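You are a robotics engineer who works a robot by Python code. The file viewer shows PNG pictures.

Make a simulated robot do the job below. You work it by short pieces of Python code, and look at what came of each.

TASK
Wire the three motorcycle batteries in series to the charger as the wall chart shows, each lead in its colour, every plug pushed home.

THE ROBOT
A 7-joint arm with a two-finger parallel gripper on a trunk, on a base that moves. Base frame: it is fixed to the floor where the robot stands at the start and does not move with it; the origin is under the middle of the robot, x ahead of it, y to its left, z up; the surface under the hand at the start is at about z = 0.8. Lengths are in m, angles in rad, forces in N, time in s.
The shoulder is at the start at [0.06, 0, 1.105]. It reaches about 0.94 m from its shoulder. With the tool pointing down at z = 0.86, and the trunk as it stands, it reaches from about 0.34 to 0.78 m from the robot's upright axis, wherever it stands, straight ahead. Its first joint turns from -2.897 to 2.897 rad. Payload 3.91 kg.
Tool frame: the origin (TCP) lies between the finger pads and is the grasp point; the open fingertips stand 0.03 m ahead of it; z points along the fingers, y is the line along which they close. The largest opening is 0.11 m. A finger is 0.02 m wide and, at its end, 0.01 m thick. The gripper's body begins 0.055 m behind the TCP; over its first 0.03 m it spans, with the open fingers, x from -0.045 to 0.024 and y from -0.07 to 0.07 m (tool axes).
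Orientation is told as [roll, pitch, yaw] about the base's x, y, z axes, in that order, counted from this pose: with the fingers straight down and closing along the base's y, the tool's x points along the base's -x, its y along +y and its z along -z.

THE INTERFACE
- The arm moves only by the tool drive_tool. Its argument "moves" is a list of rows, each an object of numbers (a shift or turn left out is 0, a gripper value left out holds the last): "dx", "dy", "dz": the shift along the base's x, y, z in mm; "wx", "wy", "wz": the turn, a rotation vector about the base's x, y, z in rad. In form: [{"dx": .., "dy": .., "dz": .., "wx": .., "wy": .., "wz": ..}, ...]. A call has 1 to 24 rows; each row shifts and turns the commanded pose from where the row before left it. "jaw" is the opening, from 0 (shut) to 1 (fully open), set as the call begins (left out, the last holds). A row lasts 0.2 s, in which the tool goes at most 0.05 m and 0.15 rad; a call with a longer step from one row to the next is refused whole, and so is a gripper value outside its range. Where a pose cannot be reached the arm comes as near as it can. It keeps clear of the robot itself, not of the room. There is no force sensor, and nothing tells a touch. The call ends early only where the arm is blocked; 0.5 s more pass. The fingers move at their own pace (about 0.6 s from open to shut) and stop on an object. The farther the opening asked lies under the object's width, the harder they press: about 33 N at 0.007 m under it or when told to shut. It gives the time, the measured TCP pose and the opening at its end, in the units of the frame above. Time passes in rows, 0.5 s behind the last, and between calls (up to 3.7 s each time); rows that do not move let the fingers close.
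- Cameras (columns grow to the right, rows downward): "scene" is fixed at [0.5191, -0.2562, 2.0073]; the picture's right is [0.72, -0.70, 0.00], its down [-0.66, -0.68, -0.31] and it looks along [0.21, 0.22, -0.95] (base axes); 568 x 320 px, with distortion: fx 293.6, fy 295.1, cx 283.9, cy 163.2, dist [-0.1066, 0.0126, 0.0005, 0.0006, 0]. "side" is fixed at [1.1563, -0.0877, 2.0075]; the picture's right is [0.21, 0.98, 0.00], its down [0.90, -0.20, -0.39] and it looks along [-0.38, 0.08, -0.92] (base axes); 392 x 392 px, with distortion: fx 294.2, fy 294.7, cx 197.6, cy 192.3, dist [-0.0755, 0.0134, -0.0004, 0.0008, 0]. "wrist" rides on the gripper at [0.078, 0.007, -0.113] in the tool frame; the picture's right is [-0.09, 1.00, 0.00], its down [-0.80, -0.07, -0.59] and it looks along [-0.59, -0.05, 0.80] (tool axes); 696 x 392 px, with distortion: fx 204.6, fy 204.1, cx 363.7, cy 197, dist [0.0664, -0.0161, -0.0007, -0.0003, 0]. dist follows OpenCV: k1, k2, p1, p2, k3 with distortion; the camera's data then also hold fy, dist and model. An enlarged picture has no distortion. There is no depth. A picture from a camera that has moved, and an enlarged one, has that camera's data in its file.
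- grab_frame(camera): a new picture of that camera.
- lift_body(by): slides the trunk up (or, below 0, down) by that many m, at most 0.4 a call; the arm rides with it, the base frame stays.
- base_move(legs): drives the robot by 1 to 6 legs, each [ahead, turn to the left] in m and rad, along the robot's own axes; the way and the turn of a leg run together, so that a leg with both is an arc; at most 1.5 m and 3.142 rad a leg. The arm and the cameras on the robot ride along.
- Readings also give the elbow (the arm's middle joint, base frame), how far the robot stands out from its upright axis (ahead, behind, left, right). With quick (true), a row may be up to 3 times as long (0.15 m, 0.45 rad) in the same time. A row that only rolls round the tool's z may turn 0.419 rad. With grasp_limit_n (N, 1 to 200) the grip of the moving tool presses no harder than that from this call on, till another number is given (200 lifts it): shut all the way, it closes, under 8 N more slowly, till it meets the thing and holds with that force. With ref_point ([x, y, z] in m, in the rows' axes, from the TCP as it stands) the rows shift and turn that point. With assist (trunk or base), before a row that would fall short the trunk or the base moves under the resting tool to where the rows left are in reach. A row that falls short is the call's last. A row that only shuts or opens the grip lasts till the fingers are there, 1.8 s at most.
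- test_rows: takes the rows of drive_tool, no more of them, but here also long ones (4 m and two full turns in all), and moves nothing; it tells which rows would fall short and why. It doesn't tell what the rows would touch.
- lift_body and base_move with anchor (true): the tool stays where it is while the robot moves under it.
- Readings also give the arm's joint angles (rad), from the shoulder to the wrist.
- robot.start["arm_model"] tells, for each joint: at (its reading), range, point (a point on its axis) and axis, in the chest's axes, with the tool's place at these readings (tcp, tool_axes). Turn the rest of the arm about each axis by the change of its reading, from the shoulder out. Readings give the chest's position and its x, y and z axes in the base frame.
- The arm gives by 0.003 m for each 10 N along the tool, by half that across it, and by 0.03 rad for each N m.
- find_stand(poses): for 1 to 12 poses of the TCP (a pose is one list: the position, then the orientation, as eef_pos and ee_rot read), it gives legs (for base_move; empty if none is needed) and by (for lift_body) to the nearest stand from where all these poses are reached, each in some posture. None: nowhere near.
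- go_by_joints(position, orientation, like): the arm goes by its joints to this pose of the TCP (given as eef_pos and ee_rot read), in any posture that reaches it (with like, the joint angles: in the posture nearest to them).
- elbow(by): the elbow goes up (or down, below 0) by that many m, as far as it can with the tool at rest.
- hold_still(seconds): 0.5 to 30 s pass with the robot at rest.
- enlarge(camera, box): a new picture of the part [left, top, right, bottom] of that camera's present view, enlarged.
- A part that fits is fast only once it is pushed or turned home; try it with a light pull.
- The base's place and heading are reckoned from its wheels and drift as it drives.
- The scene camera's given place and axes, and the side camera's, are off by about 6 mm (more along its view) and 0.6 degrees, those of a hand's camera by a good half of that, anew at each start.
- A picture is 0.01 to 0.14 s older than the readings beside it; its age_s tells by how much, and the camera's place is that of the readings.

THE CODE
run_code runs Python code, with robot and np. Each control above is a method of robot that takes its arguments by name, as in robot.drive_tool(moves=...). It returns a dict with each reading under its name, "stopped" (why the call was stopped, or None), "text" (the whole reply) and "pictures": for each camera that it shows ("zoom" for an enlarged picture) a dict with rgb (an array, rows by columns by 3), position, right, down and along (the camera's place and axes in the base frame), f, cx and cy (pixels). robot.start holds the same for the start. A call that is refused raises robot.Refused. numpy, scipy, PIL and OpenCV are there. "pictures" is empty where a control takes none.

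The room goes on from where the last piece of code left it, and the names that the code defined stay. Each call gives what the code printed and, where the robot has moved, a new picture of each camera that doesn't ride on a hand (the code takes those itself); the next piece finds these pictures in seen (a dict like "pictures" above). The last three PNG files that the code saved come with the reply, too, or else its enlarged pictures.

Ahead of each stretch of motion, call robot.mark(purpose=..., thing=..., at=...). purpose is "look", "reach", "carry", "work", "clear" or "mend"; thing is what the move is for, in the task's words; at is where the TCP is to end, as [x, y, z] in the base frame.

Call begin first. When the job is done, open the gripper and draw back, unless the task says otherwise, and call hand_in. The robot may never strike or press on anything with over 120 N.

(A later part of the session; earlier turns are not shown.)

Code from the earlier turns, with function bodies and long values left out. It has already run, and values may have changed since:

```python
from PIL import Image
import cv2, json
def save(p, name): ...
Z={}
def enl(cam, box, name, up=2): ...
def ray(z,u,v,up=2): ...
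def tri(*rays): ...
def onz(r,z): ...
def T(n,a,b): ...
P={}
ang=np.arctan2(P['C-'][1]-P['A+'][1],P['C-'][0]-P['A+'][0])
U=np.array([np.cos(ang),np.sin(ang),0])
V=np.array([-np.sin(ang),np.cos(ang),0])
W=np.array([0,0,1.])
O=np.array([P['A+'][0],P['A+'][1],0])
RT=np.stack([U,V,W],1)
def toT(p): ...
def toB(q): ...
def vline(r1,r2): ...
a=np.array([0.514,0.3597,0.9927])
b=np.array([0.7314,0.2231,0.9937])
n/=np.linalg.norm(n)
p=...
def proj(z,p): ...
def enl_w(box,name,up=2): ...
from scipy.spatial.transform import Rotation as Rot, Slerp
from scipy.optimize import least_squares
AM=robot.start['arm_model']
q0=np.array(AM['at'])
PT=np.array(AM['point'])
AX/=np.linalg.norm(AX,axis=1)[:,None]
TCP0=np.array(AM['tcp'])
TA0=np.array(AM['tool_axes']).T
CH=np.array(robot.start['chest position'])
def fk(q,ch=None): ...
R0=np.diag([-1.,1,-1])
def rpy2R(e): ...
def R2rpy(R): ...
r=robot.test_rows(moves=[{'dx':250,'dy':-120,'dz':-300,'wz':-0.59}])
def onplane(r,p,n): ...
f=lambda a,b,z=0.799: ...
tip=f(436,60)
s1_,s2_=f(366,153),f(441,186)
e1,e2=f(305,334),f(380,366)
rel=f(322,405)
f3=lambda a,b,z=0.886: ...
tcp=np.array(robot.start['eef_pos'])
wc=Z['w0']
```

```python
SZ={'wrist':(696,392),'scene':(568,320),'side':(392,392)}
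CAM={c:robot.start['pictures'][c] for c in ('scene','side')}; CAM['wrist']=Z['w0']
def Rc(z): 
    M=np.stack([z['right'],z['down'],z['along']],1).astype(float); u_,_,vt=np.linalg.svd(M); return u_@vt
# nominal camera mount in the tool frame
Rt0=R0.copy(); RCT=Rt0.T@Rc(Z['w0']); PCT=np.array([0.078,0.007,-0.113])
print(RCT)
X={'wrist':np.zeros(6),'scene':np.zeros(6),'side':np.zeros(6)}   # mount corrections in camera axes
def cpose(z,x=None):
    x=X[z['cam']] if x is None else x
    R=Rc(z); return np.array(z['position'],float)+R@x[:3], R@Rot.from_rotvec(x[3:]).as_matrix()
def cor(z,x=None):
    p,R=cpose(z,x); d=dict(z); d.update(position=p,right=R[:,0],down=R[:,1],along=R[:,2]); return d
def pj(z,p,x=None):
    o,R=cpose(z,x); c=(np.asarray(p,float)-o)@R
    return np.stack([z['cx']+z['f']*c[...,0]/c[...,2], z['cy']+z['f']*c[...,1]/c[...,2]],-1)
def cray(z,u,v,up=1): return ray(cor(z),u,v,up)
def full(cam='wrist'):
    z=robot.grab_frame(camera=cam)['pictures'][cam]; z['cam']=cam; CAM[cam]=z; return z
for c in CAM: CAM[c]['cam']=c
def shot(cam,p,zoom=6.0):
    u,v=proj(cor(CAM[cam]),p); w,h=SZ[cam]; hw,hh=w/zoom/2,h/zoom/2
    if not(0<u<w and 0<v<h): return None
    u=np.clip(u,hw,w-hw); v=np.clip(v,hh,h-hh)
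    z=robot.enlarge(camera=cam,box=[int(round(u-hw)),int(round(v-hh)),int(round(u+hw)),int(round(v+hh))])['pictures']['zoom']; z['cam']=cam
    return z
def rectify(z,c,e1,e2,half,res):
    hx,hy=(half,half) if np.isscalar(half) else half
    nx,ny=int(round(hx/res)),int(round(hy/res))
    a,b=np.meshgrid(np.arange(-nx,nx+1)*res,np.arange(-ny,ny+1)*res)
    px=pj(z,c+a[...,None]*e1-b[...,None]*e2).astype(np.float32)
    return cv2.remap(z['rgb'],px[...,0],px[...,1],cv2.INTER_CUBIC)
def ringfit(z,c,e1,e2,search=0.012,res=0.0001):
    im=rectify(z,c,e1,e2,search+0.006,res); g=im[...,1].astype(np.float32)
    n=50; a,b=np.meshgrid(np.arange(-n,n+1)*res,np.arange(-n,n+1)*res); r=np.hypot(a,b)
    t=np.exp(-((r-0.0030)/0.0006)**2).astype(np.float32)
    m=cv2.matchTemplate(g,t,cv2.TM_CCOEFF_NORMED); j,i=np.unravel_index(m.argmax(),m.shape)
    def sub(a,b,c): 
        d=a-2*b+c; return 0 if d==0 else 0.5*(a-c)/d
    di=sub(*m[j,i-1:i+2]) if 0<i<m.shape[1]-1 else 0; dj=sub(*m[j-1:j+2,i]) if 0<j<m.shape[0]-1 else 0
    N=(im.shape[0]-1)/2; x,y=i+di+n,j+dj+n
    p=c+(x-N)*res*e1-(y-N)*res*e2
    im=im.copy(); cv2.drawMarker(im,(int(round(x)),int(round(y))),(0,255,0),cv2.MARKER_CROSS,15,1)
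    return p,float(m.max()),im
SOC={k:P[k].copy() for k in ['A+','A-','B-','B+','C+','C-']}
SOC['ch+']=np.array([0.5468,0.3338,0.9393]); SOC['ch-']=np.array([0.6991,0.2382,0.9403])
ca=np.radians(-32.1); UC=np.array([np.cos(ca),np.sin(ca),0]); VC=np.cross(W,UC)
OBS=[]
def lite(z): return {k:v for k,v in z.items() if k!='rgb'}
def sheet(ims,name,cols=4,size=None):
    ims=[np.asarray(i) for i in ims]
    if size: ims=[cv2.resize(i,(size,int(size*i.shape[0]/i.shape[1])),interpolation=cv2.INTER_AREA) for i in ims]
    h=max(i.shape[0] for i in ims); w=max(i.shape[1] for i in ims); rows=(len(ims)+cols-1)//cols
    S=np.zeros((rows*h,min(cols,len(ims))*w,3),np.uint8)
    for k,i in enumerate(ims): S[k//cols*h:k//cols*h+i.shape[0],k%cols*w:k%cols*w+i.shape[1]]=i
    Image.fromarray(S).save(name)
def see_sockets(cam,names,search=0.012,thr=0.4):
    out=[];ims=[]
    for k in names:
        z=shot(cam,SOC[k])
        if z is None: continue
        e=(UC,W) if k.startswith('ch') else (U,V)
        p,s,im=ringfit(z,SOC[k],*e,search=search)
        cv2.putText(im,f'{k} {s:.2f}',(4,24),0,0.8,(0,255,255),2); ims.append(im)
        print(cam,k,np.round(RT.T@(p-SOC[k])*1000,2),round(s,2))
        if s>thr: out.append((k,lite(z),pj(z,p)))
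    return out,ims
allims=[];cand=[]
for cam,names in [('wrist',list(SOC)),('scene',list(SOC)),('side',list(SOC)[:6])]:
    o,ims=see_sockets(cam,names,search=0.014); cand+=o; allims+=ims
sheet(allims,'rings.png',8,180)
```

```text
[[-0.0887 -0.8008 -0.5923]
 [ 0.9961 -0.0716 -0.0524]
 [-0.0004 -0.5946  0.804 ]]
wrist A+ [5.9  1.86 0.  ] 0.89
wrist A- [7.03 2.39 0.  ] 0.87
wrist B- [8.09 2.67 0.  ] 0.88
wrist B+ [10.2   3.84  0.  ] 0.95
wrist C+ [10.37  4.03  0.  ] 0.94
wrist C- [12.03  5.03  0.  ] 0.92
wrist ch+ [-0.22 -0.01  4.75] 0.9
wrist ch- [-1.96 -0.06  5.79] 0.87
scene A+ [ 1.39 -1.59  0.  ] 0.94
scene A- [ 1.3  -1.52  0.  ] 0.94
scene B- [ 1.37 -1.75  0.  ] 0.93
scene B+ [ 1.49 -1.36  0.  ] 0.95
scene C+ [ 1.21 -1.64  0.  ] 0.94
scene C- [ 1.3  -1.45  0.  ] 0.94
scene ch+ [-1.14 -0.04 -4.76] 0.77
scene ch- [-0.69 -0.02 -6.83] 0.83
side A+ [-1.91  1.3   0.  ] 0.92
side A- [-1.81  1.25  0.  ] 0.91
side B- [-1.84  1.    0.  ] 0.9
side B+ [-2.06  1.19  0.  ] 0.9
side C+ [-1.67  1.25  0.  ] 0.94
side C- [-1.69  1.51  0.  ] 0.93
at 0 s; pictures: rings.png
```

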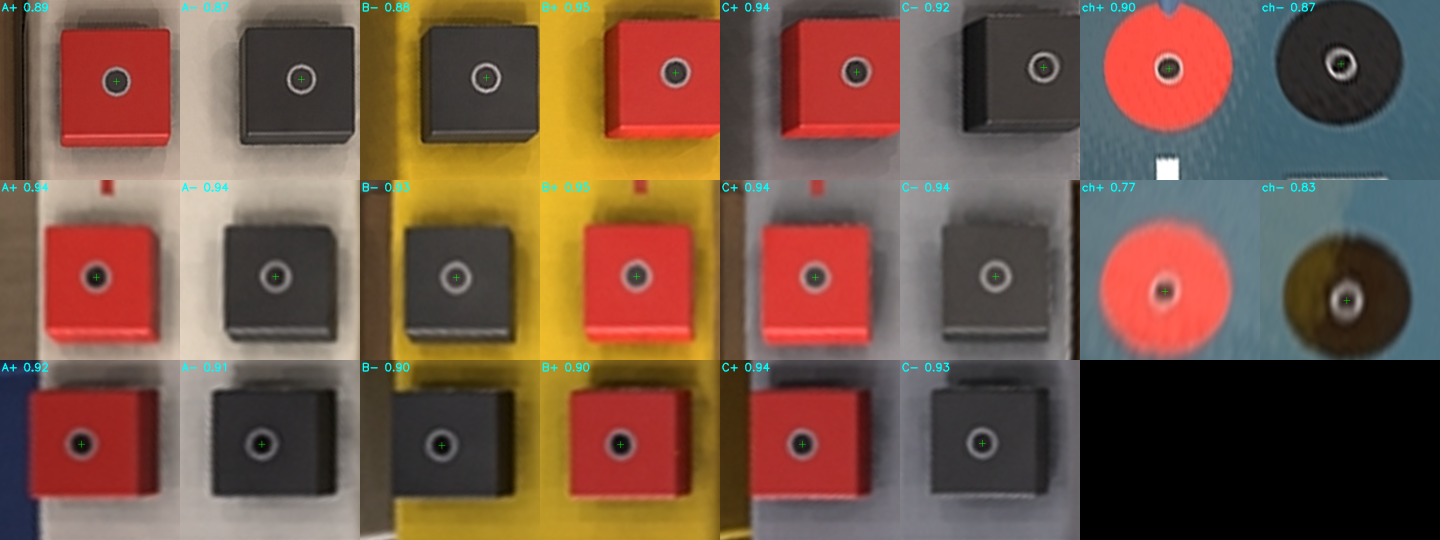

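```python
OBS+=cand
def BA(verbose=True,sig_pose=0.00015,sig_rot=0.0005):
    global X,SOC
    names=list(SOC); cams=['wrist','scene','side']
    key=lambda z:(z['cam'],)+tuple(np.round(np.r_[z['position'],z['along'],z['right']],4))
    views=sorted({key(z) for _,z,_ in OBS if z['cam']=='wrist'})
    x0=np.r_[np.concatenate([X[c] for c in cams]),np.concatenate([SOC[k] for k in names]),np.zeros(6*len(views))]
    sg={'wrist':np.r_[[0.003]*3,[0.006]*3],'scene':np.r_[0.005,0.005,0.01,[0.008]*3],'side':np.r_[0.005,0.005,0.01,[0.008]*3]}
    n0=18+3*len(names)
    def res(x,raw=False):
        r=[]
        for k,z,px in OBS:
            xc=x[6*cams.index(z['cam']):][:6].copy()
            if z['cam']=='wrist': xc=xc+x[n0+6*views.index(key(z)):][:6]
            p=x[18+3*names.index(k):][:3]
            e=pj(z,p,xc)-px; d=np.linalg.norm(p-z['position'])
            r.append(e/z['f']*d*1000 if raw else e/max(0.5,0.0001*z['f']/d))
        if raw: return np.array(r)
        r+= [x[6*i:6*i+6]/sg[c] for i,c in enumerate(cams)]
        zs=np.array([x[18+3*names.index(k)+2] for k in ['A+','A-','B-','B+','C+','C-']]); r.append((zs-zs.mean())/0.0001)
        r.append([(x[18+3*names.index('ch+')+2]-x[18+3*names.index('ch-')+2])/0.0002])
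        r.append((x[n0:].reshape(-1,6)/np.r_[[sig_pose]*3,[sig_rot]*3]).ravel())
        return np.concatenate([np.ravel(a) for a in r])
    s=least_squares(res,x0,x_scale=0.001,loss='soft_l1',f_scale=2)
    C=np.linalg.inv(s.jac.T@s.jac); sd=np.sqrt(np.diag(C))
    for i,c in enumerate(cams):
        X[c]=s.x[6*i:6*i+6].copy()
        if verbose: print(c,np.round(X[c]*1000,2),'sd',np.round(sd[6*i:6*i+6]*1000,2))
    for i,k in enumerate(names):
        SOC[k]=s.x[18+3*i:][:3].copy()
        if verbose: print(k,toT(SOC[k]),'sd',np.round(sd[18+3*i:][:3]*1000,2))
    rr=res(s.x,True)
    if verbose: print('rms mm',np.sqrt((rr**2).mean()),'max',np.abs(rr).max(),OBS[int(np.abs(rr).max(1).argmax())][0],'view offs',np.round(np.abs(s.x[n0:].reshape(-1,6)).max(0)*1000,2))
BA()
DIM=dict(rb=0.0065,lb=0.028,lp=0.016,rp=0.002)
def unit(a): a=np.asarray(a,float); return a/np.linalg.norm(a)
def plug_pts(o,S,a,D=None):
    # outline samples (points, outward directions, tag); S shoulder centre, a towards the tip
    D=D or DIM
    w=o-S; al=w@a; e1=w-al*a; d=np.linalg.norm(e1); e1/=d; e2=np.cross(a,e1)
    pts=[];out=[];tag=[]
    for r,s0,s1,n,tg in [(D['rb'],-D['lb']+0.002,-0.002,12,0),(D['rp'],0.003,D['lp']-0.003,8,1)]:
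        c=r/d; sn=np.sqrt(1-c*c)
        for sg in(1,-1):
            nn=c*e1+sg*sn*e2
            for s in np.linspace(s0,s1,n): pts.append(S+s*a+r*nn); out.append(nn); tag.append(tg)
    # rims: silhouette half
    for s,sgn,tg in [(0,1,2),(-D['lb'],-1,3)]:
        facing=((o-S-s*a)@a)*sgn>0
        for ph in np.r_[np.linspace(-1.25,-0.5 if tg==2 else -0.8,4),np.linspace(0.5 if tg==2 else 0.8,1.25,4)]:
            nn=(-1 if facing else 1)*np.cos(ph)*e1+np.sin(ph)*e2
            p=S+s*a+D['rb']*nn; t=np.cross(a,nn); m=unit(np.cross(p-o,t)); m*=np.sign(m@(sgn*a))
            pts.append(p); out.append(m); tag.append(tg)
    c=S+(D['lp']-D['rp'])*a; v=unit(c-o); b1=unit(a-(a@v)*v); b2=np.cross(v,b1)
    for ph in np.linspace(-1.1,1.1,7):
        nn=np.cos(ph)*b1+np.sin(ph)*b2; pts.append(c+D['rp']*nn); out.append(nn); tag.append(4)
    return np.array(pts),np.array(out),np.array(tag)
def draw_plug(z,S,a,up=2,pad=0.008,size=700,edges=None):
    o,_=cpose(z); pts,_,_=plug_pts(o,S,a); px=pj(z,pts)
    m=pad*z['f']/np.linalg.norm(S-o); lo=np.maximum(px.min(0)-m,0).astype(int); hi=np.minimum(px.max(0)+m,z['rgb'].shape[1::-1]).astype(int)
    im=z['rgb'][lo[1]:hi[1],lo[0]:hi[0]]; k=size/max(im.shape[:2]); im=cv2.resize(im,None,fx=k,fy=k,interpolation=cv2.INTER_CUBIC)
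    for p in px: cv2.circle(im,tuple(np.round(((p-lo+0.5)*k-0.5)*8).astype(int)),10,(0,255,0),-1,cv2.LINE_AA,3)
    return im
from scipy.ndimage import map_coordinates, gaussian_filter
def feat(z,col):
    im=z['rgb'].astype(np.float32); r,g,b=im[...,0],im[...,1],im[...,2]; s=r+g+b+30
    if col=='blue': f=(b-r)/s*3
    elif col=='red': f=(r-g)/s*3
    else: f=-np.log(s)
    return gaussian_filter(f,0.7), gaussian_filter(np.log(s),0.7)
def fit_plug(zs,S,a,col,prior=None,ranges=(0.003,0.0015,0.0008,0.0005),mask=None,freedim=False,tags=(0,1,2,3,4)):
    F=[feat(z,col) for z in zs]; S=np.array(S,float); a=unit(a); D=dict(DIM)
    for rg in ranges:
        M=[]
        for z,(f,L) in zip(zs,F):
            o,_=cpose(z); pts,out,tag=plug_pts(o,S,a,D); px=pj(z,pts); n=pj(z,pts+1e-4*out)-px; sc=np.linalg.norm(n,axis=1)/1e-4; n/=np.linalg.norm(n,axis=1)[:,None]
            t=np.linspace(-1,1,61)[None]*np.minimum(rg,np.where((tag==1),0.0015,1))[:,None]*sc[:,None]; xy=px[:,None]+t[...,None]*n[:,None]
            g=-np.gradient(map_coordinates(f,[xy[...,1],xy[...,0]],order=1,mode='nearest'),axis=1)
            gl=np.abs(np.gradient(map_coordinates(L,[xy[...,1],xy[...,0]],order=1,mode='nearest'),axis=1))
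            pin=(tag==1)|(tag==4); g[pin]=gl[pin]
            g=gaussian_filter(g,(0,1.5)); i=g.argmax(1); e=xy[np.arange(len(i)),i]
            ok=(i>0)&(i<60)&(px>2).all(1)&(px<np.array(z['rgb'].shape[1::-1])-3).all(1)&np.isin(tag,tags)
            if mask is not None: ok&=mask(z,o,pts)
            wgt=np.where(pin,0.35,1.0)*ok/np.maximum(0.4,0.0001*sc)
            M.append((z,o,e,n,wgt))
        b1=unit(np.cross(a,[0.3,0.5,0.81])); b2=np.cross(a,b1)
        def unpack(x):
            DD=dict(D)
            if freedim: DD['rb']+=x[5]; DD['lb']+=x[6]; DD['lp']+=x[7]
            return S+x[:3],unit(a+x[3]*b1*50+x[4]*b2*50),DD
        def res(x):
            S_,a_,DD=unpack(x); r=[]
            for z,o,e,n,wgt in M: r.append(((pj(z,plug_pts(o,S_,a_,DD)[0])-e)*n).sum(1)*wgt)
            r.append(x/0.01)
            if prior: r.append(np.ravel(prior(S_,a_)))
            return np.concatenate(r)
        nd=sum(len(m[4]) for m in M)
        def res2(x):
            r=res(x); r[:nd]=np.sign(r[:nd])*np.sqrt(4*np.log1p(r[:nd]**2/4)); return r
        s=least_squares(res2,np.zeros(8 if freedim else 5),x_scale=0.0005)
        S,a,D=unpack(s.x)
    sd=np.sqrt(np.diag(np.linalg.inv(s.jac.T@s.jac)))
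    return S,a,dict(sd=np.round(sd*1000,2),D=D,rms=float(np.sqrt((s.fun[:nd]**2).mean())))
PL={}; ims=[]
for nm,col,sgn in [('blu1 L','blue',-1),('red L','red',-1),('blu2 L','blue',-1)]:
    zs=[shot(c,P[nm+' body']) for c in('wrist','scene','side')]
    a=sgn*U
    S=P[nm+' body']+0.014*a+(SOC['A+']-P['A+'])
    S,a,inf=fit_plug(zs,S,a,col,prior=lambda S,a:[a[2]/0.01],ranges=(0.005,0.004,0.002,0.001,0.001),freedim=True); PL[nm]=(S,a); print(nm,toT(S),RT.T@a,inf)
    ims+=[draw_plug(z,S,a,size=330) for z in zs]
sheet(ims,'plugs.png',3)
```

```text
wrist [-0.12 -0.15  0.3   2.58 -1.52  3.5 ] sd [2.84 2.95 2.82 4.29 4.83 4.82]
scene [ 0.   -0.83 -1.73  3.03 -0.14 -3.4 ] sd [4.33 4.51 5.57 4.6  4.2  3.99]
side [-0.25 -0.6  -0.11  1.08 -2.1  -2.54] sd [4.48 4.59 7.77 4.21 4.37 4.96]
A+ [ 0.0043 -0.0024  0.8973] sd [3.32 4.08 5.87]
A- [ 0.0842 -0.0021  0.8973] sd [3.26 3.91 5.86]
B- [ 0.1391 -0.0019  0.8973] sd [3.28 3.83 5.86]
B+ [ 0.2189 -0.0015  0.8973] sd [3.4  3.76 5.86]
C+ [ 0.2738 -0.0013  0.8973] sd [3.53 3.75 5.86]
C- [ 0.3538 -0.001   0.8973] sd [3.78 3.78 5.87]
ch+ [0.0558 0.0828 0.9416] sd [3.28 4.14 5.63]
ch- [0.2354 0.0886 0.9416] sd [3.57 3.85 5.63]
rms mm 0.039587439412161404 max 0.10269366823594753 A- view offs [0.   0.   0.   0.02 0.01 0.02]
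blu1 L [ 0.0364 -0.0637  0.8119] [-0.9999  0.0103  0.0003] {'sd': array([0.06, 0.06, 0.17, 0.13, 0.13, 0.03, 0.1 , 0.25]), 'D': {'rb': np.float64(0.006468393044160156), 'lb': np.float64(0.026901603292761093), 'lp': np.float64(0.015413561704457332), 'rp': 0.002}, 'rms': 0.8908438544998332}
red L [ 0.0156 -0.0935  0.8115] [-1.      0.0071  0.0026] {'sd': array([0.05, 0.06, 0.18, 0.12, 0.13, 0.03, 0.09, 0.21]), 'D': {'rb': np.float64(0.0063310523114490855), 'lb': np.float64(0.02730560961987935), 'lp': np.float64(0.014262934498373651), 'rp': 0.002}, 'rms': 0.7876279901806355}
blu2 L [ 0.046  -0.1706  0.8111] [-0.9966 -0.0827 -0.0011] {'sd': array([0.06, 0.06, 0.19, 0.12, 0.15, 0.03, 0.09, 0.24]), 'D': {'rb': np.float64(0.0065449237862090295), 'lb': np.float64(0.02701058945343869), 'lp': np.float64(0.014485166359991449), 'rp': 0.002}, 'rms': 0.873150352330091}
at 0 s; pictures: plugs.png
```

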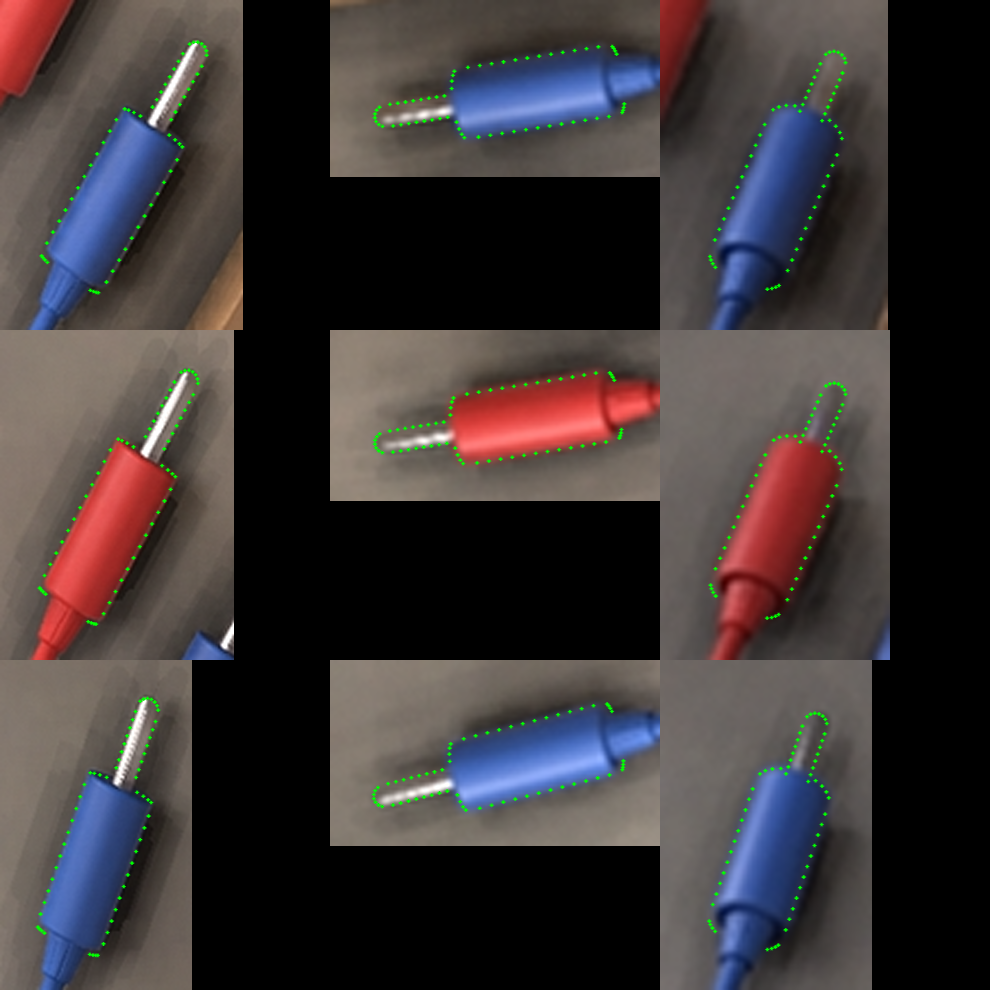

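```python
def tool_of(z):
    R=Rc(z)@RCT.T; return np.array(z['position'])-R@PCT, R
wz=full(); tp,tR=tool_of(wz); print(tp,tR)
ims=[]; FS=[]
for sy in(-1,1):
    z=shot('wrist',tp+tR@[0,sy*0.06,0.0],zoom=3.5); FS.append(z)
    im=cv2.resize(z['rgb'],None,fx=2,fy=2,interpolation=cv2.INTER_CUBIC)
    for x,y,zz in [(0.01,0.055,0.03),(-0.01,0.055,0.03),(0.01,0.065,0.03),(0.01,0.055,0.0),(-0.01,0.055,0.0),(0.01,0.055,-0.02),(-0.01,0.055,-0.02)]:
        p=pj(z,tp+tR@[x,sy*y,zz])*2+0.5; cv2.circle(im,tuple(np.round(p).astype(int)),3,(255,255,0),-1)
    Image.fromarray(im).save(f'f{sy}.png')
```

```text
[0.4086 0.1704 1.2866] [[-1.  0.  0.]
 [-0.  1. -0.]
 [ 0.  0. -1.]]
at 0 s; pictures: f-1.png, f1.png
```

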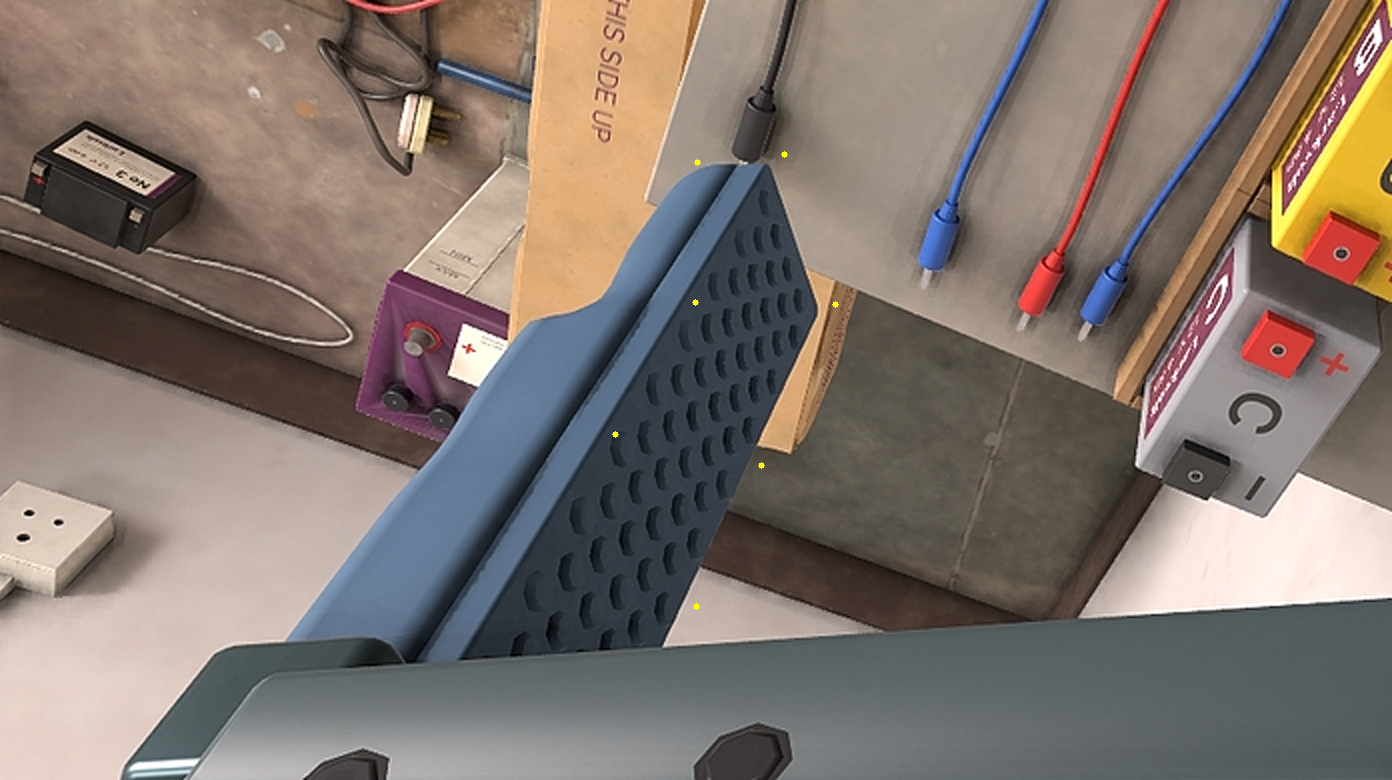

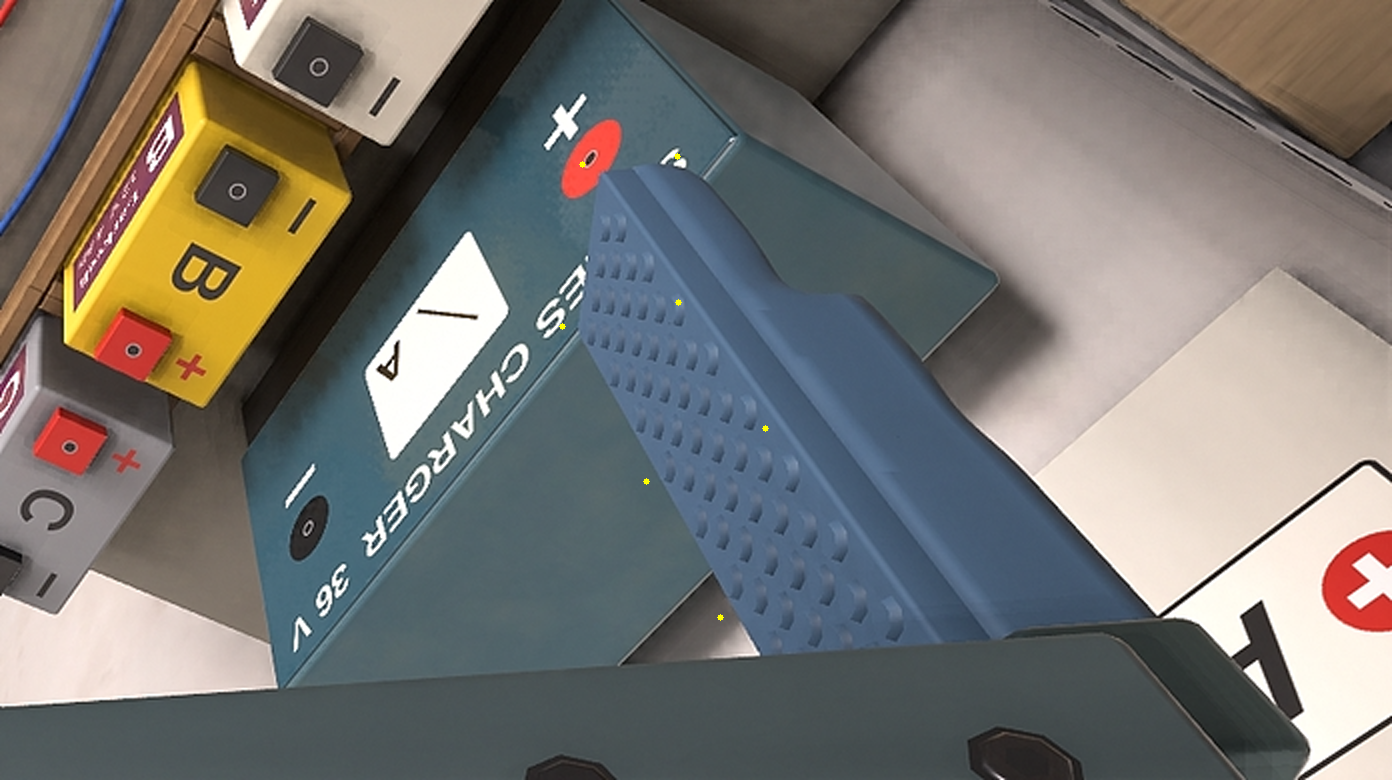

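```python
# fingertip corners as extra ties between camera and hand
TOBS=[(lite(FS[0]),(0.01,-1),(768,163)),(lite(FS[0]),(-0.01,-1),(818,311)),(lite(FS[1]),(0.01,1),(599,174)),(lite(FS[1]),(-0.01,1),(579,333))]
def finger_res(x,yy=0.056):
    r=[]
    for z,(fx,sy),px in TOBS:
        tp,tR=tool_of(z); r.append((pj(z,tp+tR@[fx,sy*yy,0.03],x)-((np.array(px)+0.5)/2-0.5))/z['f']*165)
    return np.array(r)
print(finger_res(X['wrist']))
def reframe():
    global U,V,O,RT,ZS
    d=SOC['C-']-SOC['A+']; d[2]=0; U=unit(d); V=np.cross(W,U); O=SOC['A+']*[1,1,0]; RT=np.stack([U,V,W],1); ZS=SOC['A+'][2]
reframe()
def boxes():
    zt=ZS-0.0925; B={'table':((-0.046,-0.277,zt-0.02),(0.398,0.232,zt)),'tray':((-0.03,-0.040,zt),(0.38,0.06,zt+0.018)),
       'charger':((0.012,0.083,zt),(0.275,0.22,ZS+0.108)),'post':((-0.10,-0.165,0),(-0.056,-0.115,2.0)),'rack':((-0.5,-0.16,0),(-0.062,0.24,2.0))}
    for k,u in zip('ABC',(0,0.1348,0.2695)): B[k]=((u-0.0175,-0.0235,zt),(u+0.0975,0.046,ZS-0.0095))
    for k in ['A+','A-','B-','B+','C+','C-']:
        q=toT(SOC[k]); B[k]=((q[0]-0.012,q[1]-0.012,ZS-0.01),(q[0]+0.012,q[1]+0.012,ZS))
        if k in DONE: B['plug'+k]=((q[0]-0.0065,q[1]-0.0065,ZS),(q[0]+0.0065,q[1]+0.0065,ZS+0.045))
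    return B
DONE=set()
def grid(lo,hi,st=0.004):
    ax=[np.linspace(a,b,max(2,int((b-a)/st)+1)) for a,b in zip(lo,hi)]; G=np.stack(np.meshgrid(*ax,indexing='ij'),-1).reshape(-1,3)
    return G[(np.isclose(G,lo)|np.isclose(G,hi)).any(1)]
HP={'rail':grid((-0.023,-0.057,-0.079),(0.023,0.057,-0.055)),'housing':grid((-0.029,-0.058,-0.13),(0.029,0.058,-0.078)),'box':grid((-0.045,-0.017,-0.11),(-0.02,0.017,-0.059)),
    'cam':grid((0.03,-0.015,-0.135),(0.092,0.03,-0.10),0.008),'neck':grid((-0.045,-0.045,-0.19),(0.045,0.045,-0.13),0.01)}
def hand_parts(gap):
    H=dict(HP); g=gap/2
    H['fingers']=np.concatenate([grid((-0.01,g,0),(0.01,g+0.010,0.03),0.002),grid((-0.01,g,-0.055),(0.01,g+0.015,0),0.003)]); H['fingers']=np.r_[H['fingers'],H['fingers']*[1,-1,1]]
    return H
def bdist(p,lo,hi):
    d=np.maximum(np.array(lo)-p,p-np.array(hi)); return np.linalg.norm(np.maximum(d,0),axis=1)+np.minimum(d.max(1),0)
def clear(p,R,gap,lim=0.012):
    out={}
    for n,G in hand_parts(gap).items():
        w=(p+G@R.T-O)@RT
        for b,(lo,hi) in boxes().items():
            d=bdist(w,lo,hi).min()
            if d<lim: out[n+'/'+b]=round(d*1000,1)
    return out
def ik(p,R,q,n=30):
    q=q.copy()
    for _ in range(n):
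        t,Rq,pts,axs=fk(q); e=np.r_[p-t,Rot.from_matrix(R@Rq.T).as_rotvec()]
        if np.linalg.norm(e)<1e-5: break
        J=np.r_[np.cross(axs,t-pts).T,axs.T]; q+=J.T@np.linalg.solve(J@J.T+1e-5*np.eye(6),e)
    return q
def arm_post(q):
    t,R,pts,axs=fk(q); ch=[pts[1],pts[3],pts[4],pts[5],pts[6]]
    S=np.concatenate([np.linspace(a,b,15) for a,b in zip(ch[:-1],ch[1:])]); w=(S-O)@RT
    return round(bdist(w,(-0.5,-0.165,0),(-0.056,0.24,2)).min(),3)
def grasp_R(a,lean,roll=0,side=1):
    # a: plug axis (to the tip); side +1: camera on the pin's side, -1: on the cable's side
    a=unit(a); dn=unit(-W-(-W@a)*a); dn=Rot.from_rotvec(a*np.radians(roll)).apply(dn); l=np.radians(lean)
    z=np.cos(l)*dn+np.sin(l)*a; x=side*(np.cos(l)*a-np.sin(l)*dn); return np.stack([x,np.cross(z,x),z],1)
def grasp_pose(S,a,R,back,depth):
    # lowest fingertip edge lies `back` behind the shoulder and `depth` beyond the plug's axis
    sx=-np.sign(R[:,0]@a); dn=unit(R[:,2]-(R[:,2]@a)*a)
    return S-back*a+depth*dn-R@[sx*0.01,0,0.03]
def path(wps,step=0.04,rstep=0.13,smooth=True,start=None):
    from scipy.interpolate import PchipInterpolator, CubicSpline
    wps=[start or (CMD[0],CMD[1])]+list(wps); ps=np.array([w[0] for w in wps]); rs=Rot.from_matrix(np.array([w[1] for w in wps]))
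    seg=np.maximum(np.maximum(np.linalg.norm(np.diff(ps,axis=0),axis=1)/step,(rs[1:]*rs[:-1].inv()).magnitude()/rstep),1e-3); s=np.r_[0,np.cumsum(seg)]
    pT=(ps-O)@RT; f=PchipInterpolator(s,pT) if smooth and len(wps)>2 else (lambda x:np.stack([np.interp(x,s,pT[:,i]) for i in range(3)],-1)); sl=Slerp(s,rs)
    d=np.linspace(0,s[-1],400); pd=f(d); rd=sl(d)
    c=np.r_[0,np.cumsum(np.maximum(np.maximum(np.linalg.norm(np.diff(pd,axis=0),axis=1)/step,(rd[1:]*rd[:-1].inv()).magnitude()/rstep),1e-9))]
    if c[-1]>3: n=int(np.ceil(c[-1]+1)); wv=np.ones(n); wv[0]=0.55; wv[-1]=0.45
    else: n=int(np.ceil(c[-1])); wv=np.ones(n)
    ss=np.clip(np.interp(np.cumsum(wv)/wv.sum()*c[-1],c,d),0,s[-1])
    return [(O+RT@f(x),sl(x).as_matrix()) for x in ss]
def rows_of(poses,start=None):
    p,R=start or CMD; rows=[]
    for p2,R2 in poses:
        d=(p2-p)*1000; w=Rot.from_matrix(R2@R.T).as_rotvec(); rows.append(dict(dx=float(d[0]),dy=float(d[1]),dz=float(d[2]),wx=float(w[0]),wy=float(w[1]),wz=float(w[2]))); p,R=p2,R2
    return rows
def check(poses,gap,q=None,lim=0.015,every=1):
    q=QN.copy() if q is None else q
    for i,(p,R) in enumerate(poses):
        q=ik(p,R,q)
        if i%every==0 or i==len(poses)-1: print(i,np.round(toT(p),3),np.round(np.degrees(q)).astype(int),'rack',arm_post(q),clear(p,R,gap,lim))
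    return q
CMD=list(tool_of(wz)); QN=q0.copy()
def go(poses,jaw=None,pad=0,**kw):
    global CMD,QN,LAST,CH
    rows=rows_of(poses)+[{'dx':0.0}]*pad
    if jaw is not None: kw['jaw']=float(jaw)
    for i in range(0,len(rows),24):
        r=robot.drive_tool(moves=rows[i:i+24],**kw); LAST=r
        if r['stopped']: print('STOPPED',r['text']); break
    if poses and not r['stopped']: CMD=[poses[-1][0].copy(),poses[-1][1].copy()]
    QN=np.array(r['joint angles']); CH=np.array(r['chest position'])
    z=full(); tp,tR=tool_of(z)
    print('t',r['t'],'tcp',toT(tp),'err mm',np.round(RT.T@(tp-CMD[0])*1000,2),'rot mrad',np.round(RT.T@Rot.from_matrix(tR@CMD[1].T).as_rotvec()*1000,1),'gap',r['finger_gap'],'q',np.round(np.degrees(QN)).astype(int),'rack',arm_post(QN),'chest z',CH[2])
    if r['stopped']: CMD=[tp,tR]
    return r
S,a=PL['blu1 L']
for lean,roll,yaw in [(22,9,5),(22,9,0),(25,8,8),(20,6,6),(30,8,10)]:
    a2=Rot.from_rotvec(-W*np.radians(yaw)).apply(a); R=grasp_R(a2,lean,-roll); p=grasp_pose(S-0.015*a+0.015*a2,a2,R,0.024,0.0035)
    print(lean,roll,yaw,RT.T@R[:,2],clear(p,R,0.019))
```

```text
[[ 0.8829 -0.9447]
 [ 0.9725 -0.6871]
 [-0.8577 -1.2516]
 [-0.9697 -0.8862]]
22 9 5 [-0.3583  0.1823 -0.9156] {'rail/A': np.float64(4.7), 'rail/A-': np.float64(9.2), 'fingers/table': np.float64(0.5), 'fingers/tray': np.float64(2.1)}
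22 9 0 [-0.3728  0.1504 -0.9156] {'rail/A': np.float64(3.3), 'rail/A-': np.float64(5.5), 'fingers/table': np.float64(0.5), 'fingers/tray': np.float64(1.9)}
25 8 8 [-0.3986  0.1895 -0.8973] {'rail/A': np.float64(4.8), 'rail/B': np.float64(6.4), 'rail/A-': np.float64(9.8), 'fingers/table': np.float64(0.9), 'fingers/tray': np.float64(1.8)}
20 6 6 [-0.3283  0.1382 -0.9344] {'rail/A': np.float64(2.6), 'rail/A-': np.float64(4.9), 'fingers/table': np.float64(1.5), 'fingers/tray': np.float64(1.5)}
30 8 10 [-0.4688  0.2123 -0.8574] {'rail/A': np.float64(5.8), 'rail/B': np.float64(3.1), 'rail/A-': np.float64(11.7), 'fingers/table': np.float64(0.9), 'fingers/tray': np.float64(2.0)}
at 0 s; pictures: none, as the robot has not moved
```

```python
def pick_pose(S,a,lean,roll=0,yaw=0,side=1,back=0.024,depth=0.0055):
    a2=Rot.from_rotvec(W*np.radians(yaw)).apply(a); R=grasp_R(a2,lean,roll,side); return grasp_pose(S-0.015*a+0.015*a2,a2,R,back,depth),R
S,a=PL['blu1 L']; pg,Rg=pick_pose(S,a,23,-8,-5,depth=0.0038)
p1=pg-0.21*Rg[:,2]+0.0*U
ps=path([(p1,Rg)])
check(ps,0.05,lim=0.03)
print(robot.test_rows(moves=rows_of(ps))['text'])
```

```text
0 [ 0.036 -0.126  1.266] [-21   1   4  97   2  83  27] rack 0.064 {'cam/post': np.float64(1.1), 'cam/rack': np.float64(7.1)}
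1 [ 0.052 -0.122  1.23 ] [-19   4   2 100   5  79  28] rack 0.081 {'cam/post': np.float64(21.5), 'cam/rack': np.float64(27.5)}
2 [ 0.067 -0.118  1.193] [-17   8   1 102   8  75  29] rack 0.097 {}
3 [ 0.083 -0.115  1.157] [-16  12   0 103  12  71  30] rack 0.111 {}
4 [ 0.099 -0.111  1.12 ] [-14  16  -1 104  16  68  30] rack 0.124 {}
5 [ 0.114 -0.107  1.084] [-12  21  -2 104  20  65  30] rack 0.135 {}
6 [ 0.13  -0.103  1.047] [-10  26  -2 103  24  63  30] rack 0.145 {}
7 [ 0.137 -0.102  1.031] [ -9  29  -2 103  26  62  29] rack 0.149 {}
every row is in reach
at 0 s; pictures: scene, side
```

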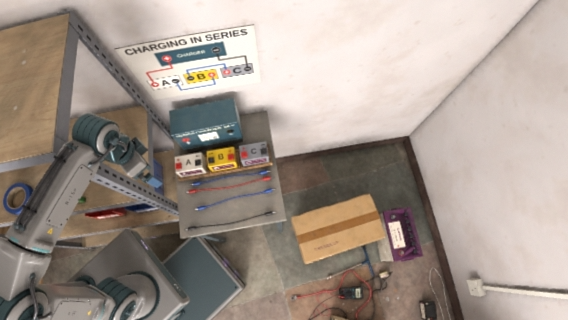

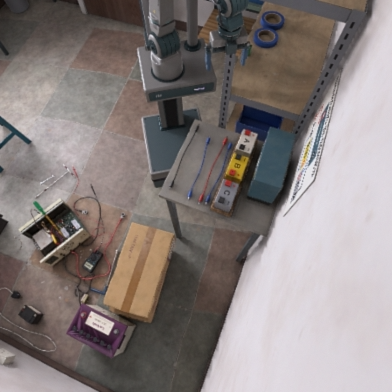

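```python
robot.mark(purpose='reach',thing='left plug of the rear blue lead',at=[float(x) for x in pg])
pm=CMD[0]+0.035*U-0.045*W; Rm=Slerp([0,1],Rot.from_matrix([CMD[1],Rg]))(0.2).as_matrix()
r=go(path([(pm,Rm),(p1,Rg)]),jaw=0.2)
print(r['text'])
def showw(name='w.png'): Image.fromarray(CAM['wrist']['rgb']).resize((1392,784),Image.LANCZOS).save(name)
showw()
cand,ims=see_sockets('wrist',list(SOC),search=0.012); sheet(ims,'rings.png',8,180)
```

```text
t 2.3 tcp [ 0.136  -0.1003  1.0298] err mm [-0.9   1.35 -0.95] rot mrad [-0.6  2.1  0.4] gap 0.0221 q [ -9  29  -2 103  26  62  30] rack 0.149 chest z 1.1051
t: 2.3
eef_pos: [0.5152, 0.1324, 1.0299]
ee_rot: [0.151, 0.396, -0.63]
finger_gap: 0.0221
joint angles: [-0.15, 0.503, -0.035, 1.791, 0.452, 1.087, 0.518]
elbow: [0.2737, 0.0318, 1.4212]
joints allow a turn about the tool's z of: [2.793, -4.887]
trunk travel left (down, up): [-0.55, 0.06]
robot x, y, heading: [0.0007, 0.0012, -0.003]
stands out: [0.613, 0.252, 0.258, 0.258]
chest position: [0.0002, -0.0004, 1.1051]
chest axes: [[1.0, 0.0, -0.0001], [0.0, 1.0, -0.0002], [0.0001, 0.0002, 1.0]]
wrist A+ [0.5  0.51 0.  ] 0.79
wrist A- [0.28 0.6  0.  ] 0.76
wrist B- [0.04 0.62 0.  ] 0.74
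wrist B+ [-0.29  0.69  0.  ] 0.8
wrist C+ [-7.53 -5.98  0.  ] 0.33
wrist C- [7.82 2.99 0.  ] 0.23
wrist ch+ [0.49 0.01 0.3 ] 0.79
wrist ch- [-0.53 -0.01  0.17] 0.79
at 2 s; pictures: scene, side, w.png, rings.png
```

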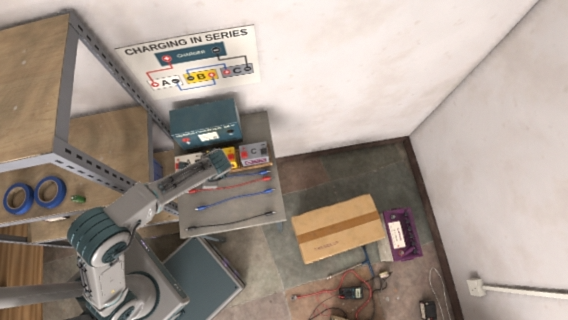

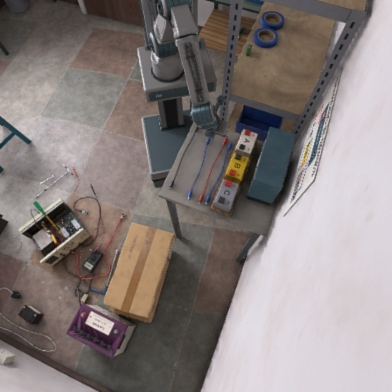

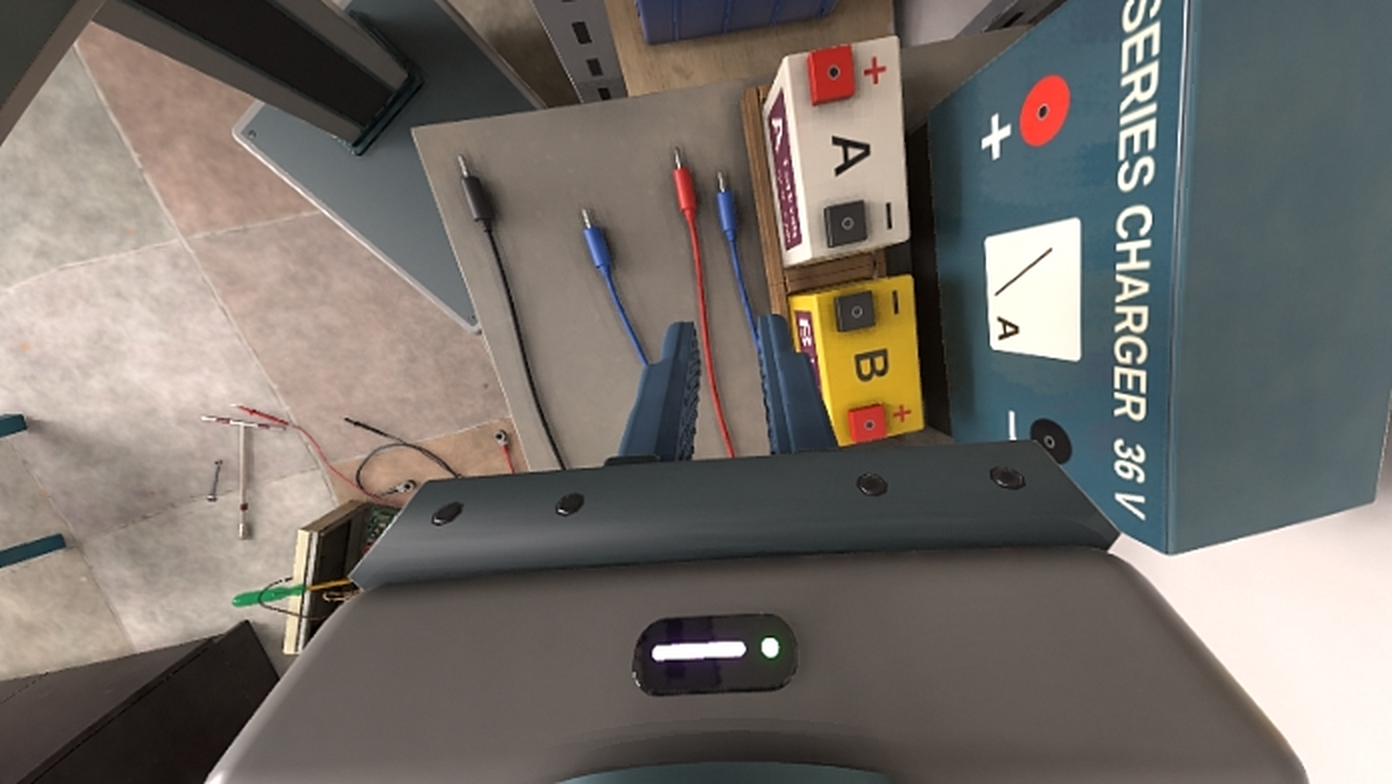

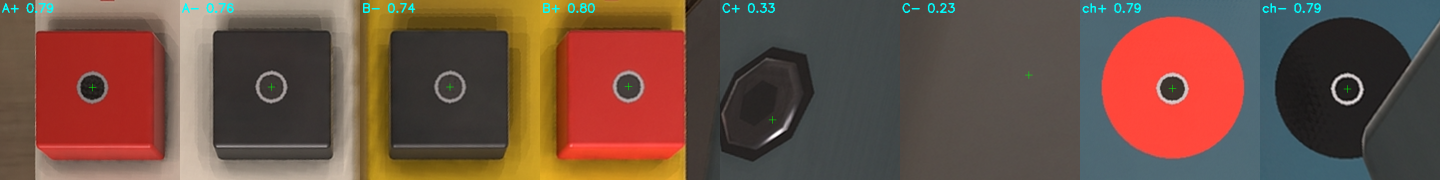

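```python
OBS+=[c for c in cand]
print(len(cand), tool_of(CAM['wrist'])[0], LAST['eef_pos'], CMD[0], fk(QN)[0])
BA(); reframe()
print(finger_res(X['wrist']))
ims=[]
SH={}
for nm,col in [('blu1 L','blue'),('red L','red'),('blu2 L','blue')]:
    S,a=PL[nm]; zs=[shot('wrist',S-0.008*a)]; SH[nm]=zs
    S,a,inf=fit_plug(zs,S,a,col,prior=lambda S,a:[a[2]/0.002,(S[2]-(ZS-0.086))/0.0002],freedim=True); PL[nm]=(S,a); print(nm,toT(S),RT.T@a,inf)
    ims+=[draw_plug(z,S,a,size=700) for z in zs]
sheet(ims,'plugs.png',3)
```

```text
6 [0.5142 0.1331 1.0298] [0.5152, 0.1324, 1.0299] [0.5142 0.1315 1.0307] [0.5147 0.1326 1.03  ]
wrist [-0.59 -0.38  0.64  2.06  0.88  4.95] sd [2.01 1.76 2.46 2.62 2.76 4.17]
scene [ 0.5  -1.13 -3.37  3.53  0.33 -3.22] sd [4.18 4.4  4.53 3.85 3.71 3.92]
side [-0.26  0.29 -3.16  0.02 -1.44 -2.87] sd [4.39 4.3  5.86 3.8  3.77 4.81]
A+ [-0.0001  0.0016  0.8953] sd [1.6  1.79 2.48]
A- [0.0801 0.0017 0.8953] sd [1.68 1.71 2.49]
B- [0.1351 0.0016 0.8953] sd [1.77 1.67 2.49]
B+ [0.2152 0.0017 0.8953] sd [1.93 1.63 2.49]
C+ [0.2703 0.0017 0.8953] sd [2.05 1.68 2.49]
C- [0.3505 0.0016 0.8953] sd [2.27 1.76 2.49]
ch+ [0.052  0.0869 0.94  ] sd [1.86 1.74 2.47]
ch- [0.2322 0.0919 0.94  ] sd [2.13 1.78 2.48]
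rms mm 0.03901054145015342 max 0.10976397881160518 A- view offs [0.   0.   0.01 0.03 0.01 0.04]
[[ 0.7603 -0.7957]
 [ 0.8745 -0.5058]
 [-0.7023 -1.2383]
 [-0.8386 -0.8551]]
blu1 L [ 0.0316 -0.061   0.8093] [-0.9999  0.0138 -0.0003] {'sd': array([0.05, 0.06, 0.2 , 0.05, 0.04, 0.03, 0.07, 0.17]), 'D': {'rb': np.float64(0.006569647567986934), 'lb': np.float64(0.027429912823314837), 'lp': np.float64(0.014603061332178357), 'rp': 0.002}, 'rms': 1.0424174058094915}
red L [ 0.0109 -0.0914  0.8093] [-1.      0.0093 -0.0003] {'sd': array([0.06, 0.06, 0.2 , 0.05, 0.04, 0.02, 0.08, 0.18]), 'D': {'rb': np.float64(0.0062679387027276), 'lb': np.float64(0.027360924773879844), 'lp': np.float64(0.014733430310049755), 'rp': 0.002}, 'rms': 0.7706252843513317}
blu2 L [ 0.0407 -0.1689  0.8093] [-0.9973 -0.0735 -0.0001] {'sd': array([0.06, 0.04, 0.2 , 0.04, 0.05, 0.02, 0.07, 0.15]), 'D': {'rb': np.float64(0.006368562070620848), 'lb': np.float64(0.027302656842289573), 'lp': np.float64(0.015709899513943176), 'rp': 0.002}, 'rms': 0.8370371341208256}
at 2 s; pictures: plugs.png
```

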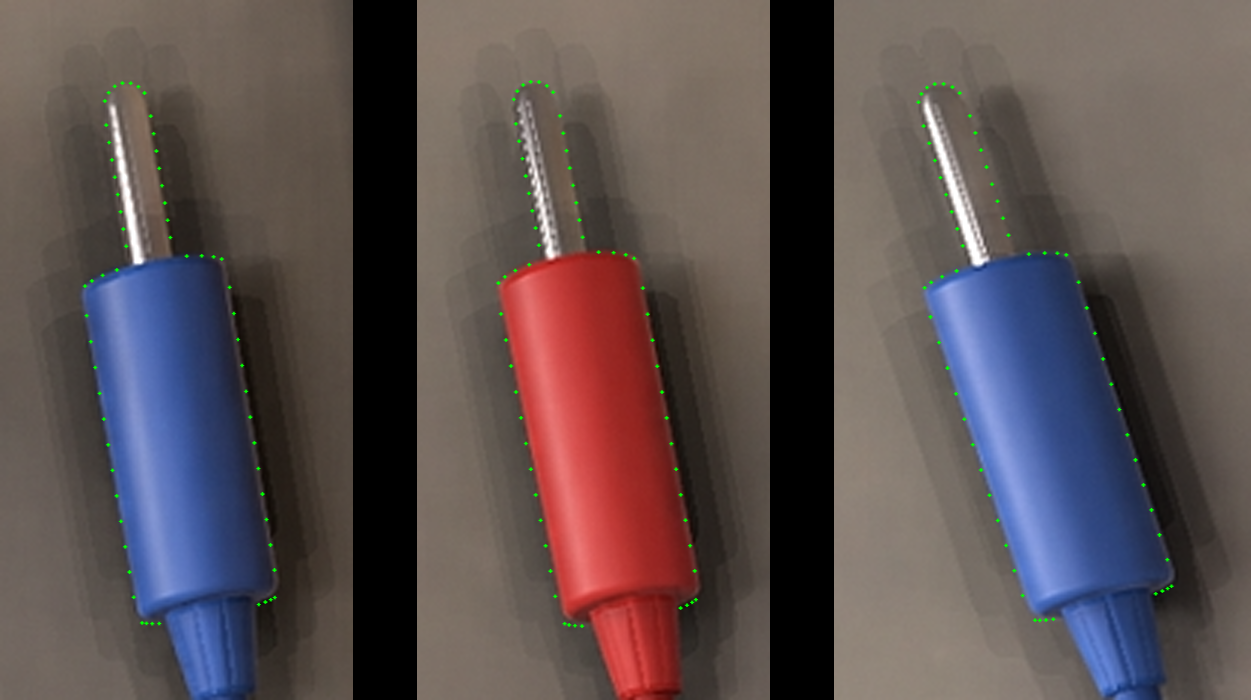

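```python
tp,tR=tool_of(CAM['wrist']); z=shot('wrist',tp+tR@[0,0,0.025],zoom=6); FS.append(z)
im=cv2.resize(z['rgb'],None,fx=2,fy=2,interpolation=cv2.INTER_CUBIC); im=np.clip((im/255.)**0.7*255,0,255).astype(np.uint8)
for sy in(-1,1):
  for x in(-0.01,0.01):
    p=pj(z,tp+tR@[x,sy*0.01205,0.03])*2+0.5; print(x,sy,p); cv2.circle(im,tuple(np.round(p).astype(int)),2,(255,255,0),-1)
Image.fromarray(im).save('f2.png')
```

```text
-0.01 -1 [535.8504 493.3035]
0.01 -1 [495.2665 230.2333]
-0.01 1 [884.299  465.0646]
0.01 1 [870.0503 197.7242]
at 2 s; pictures: f2.png
```

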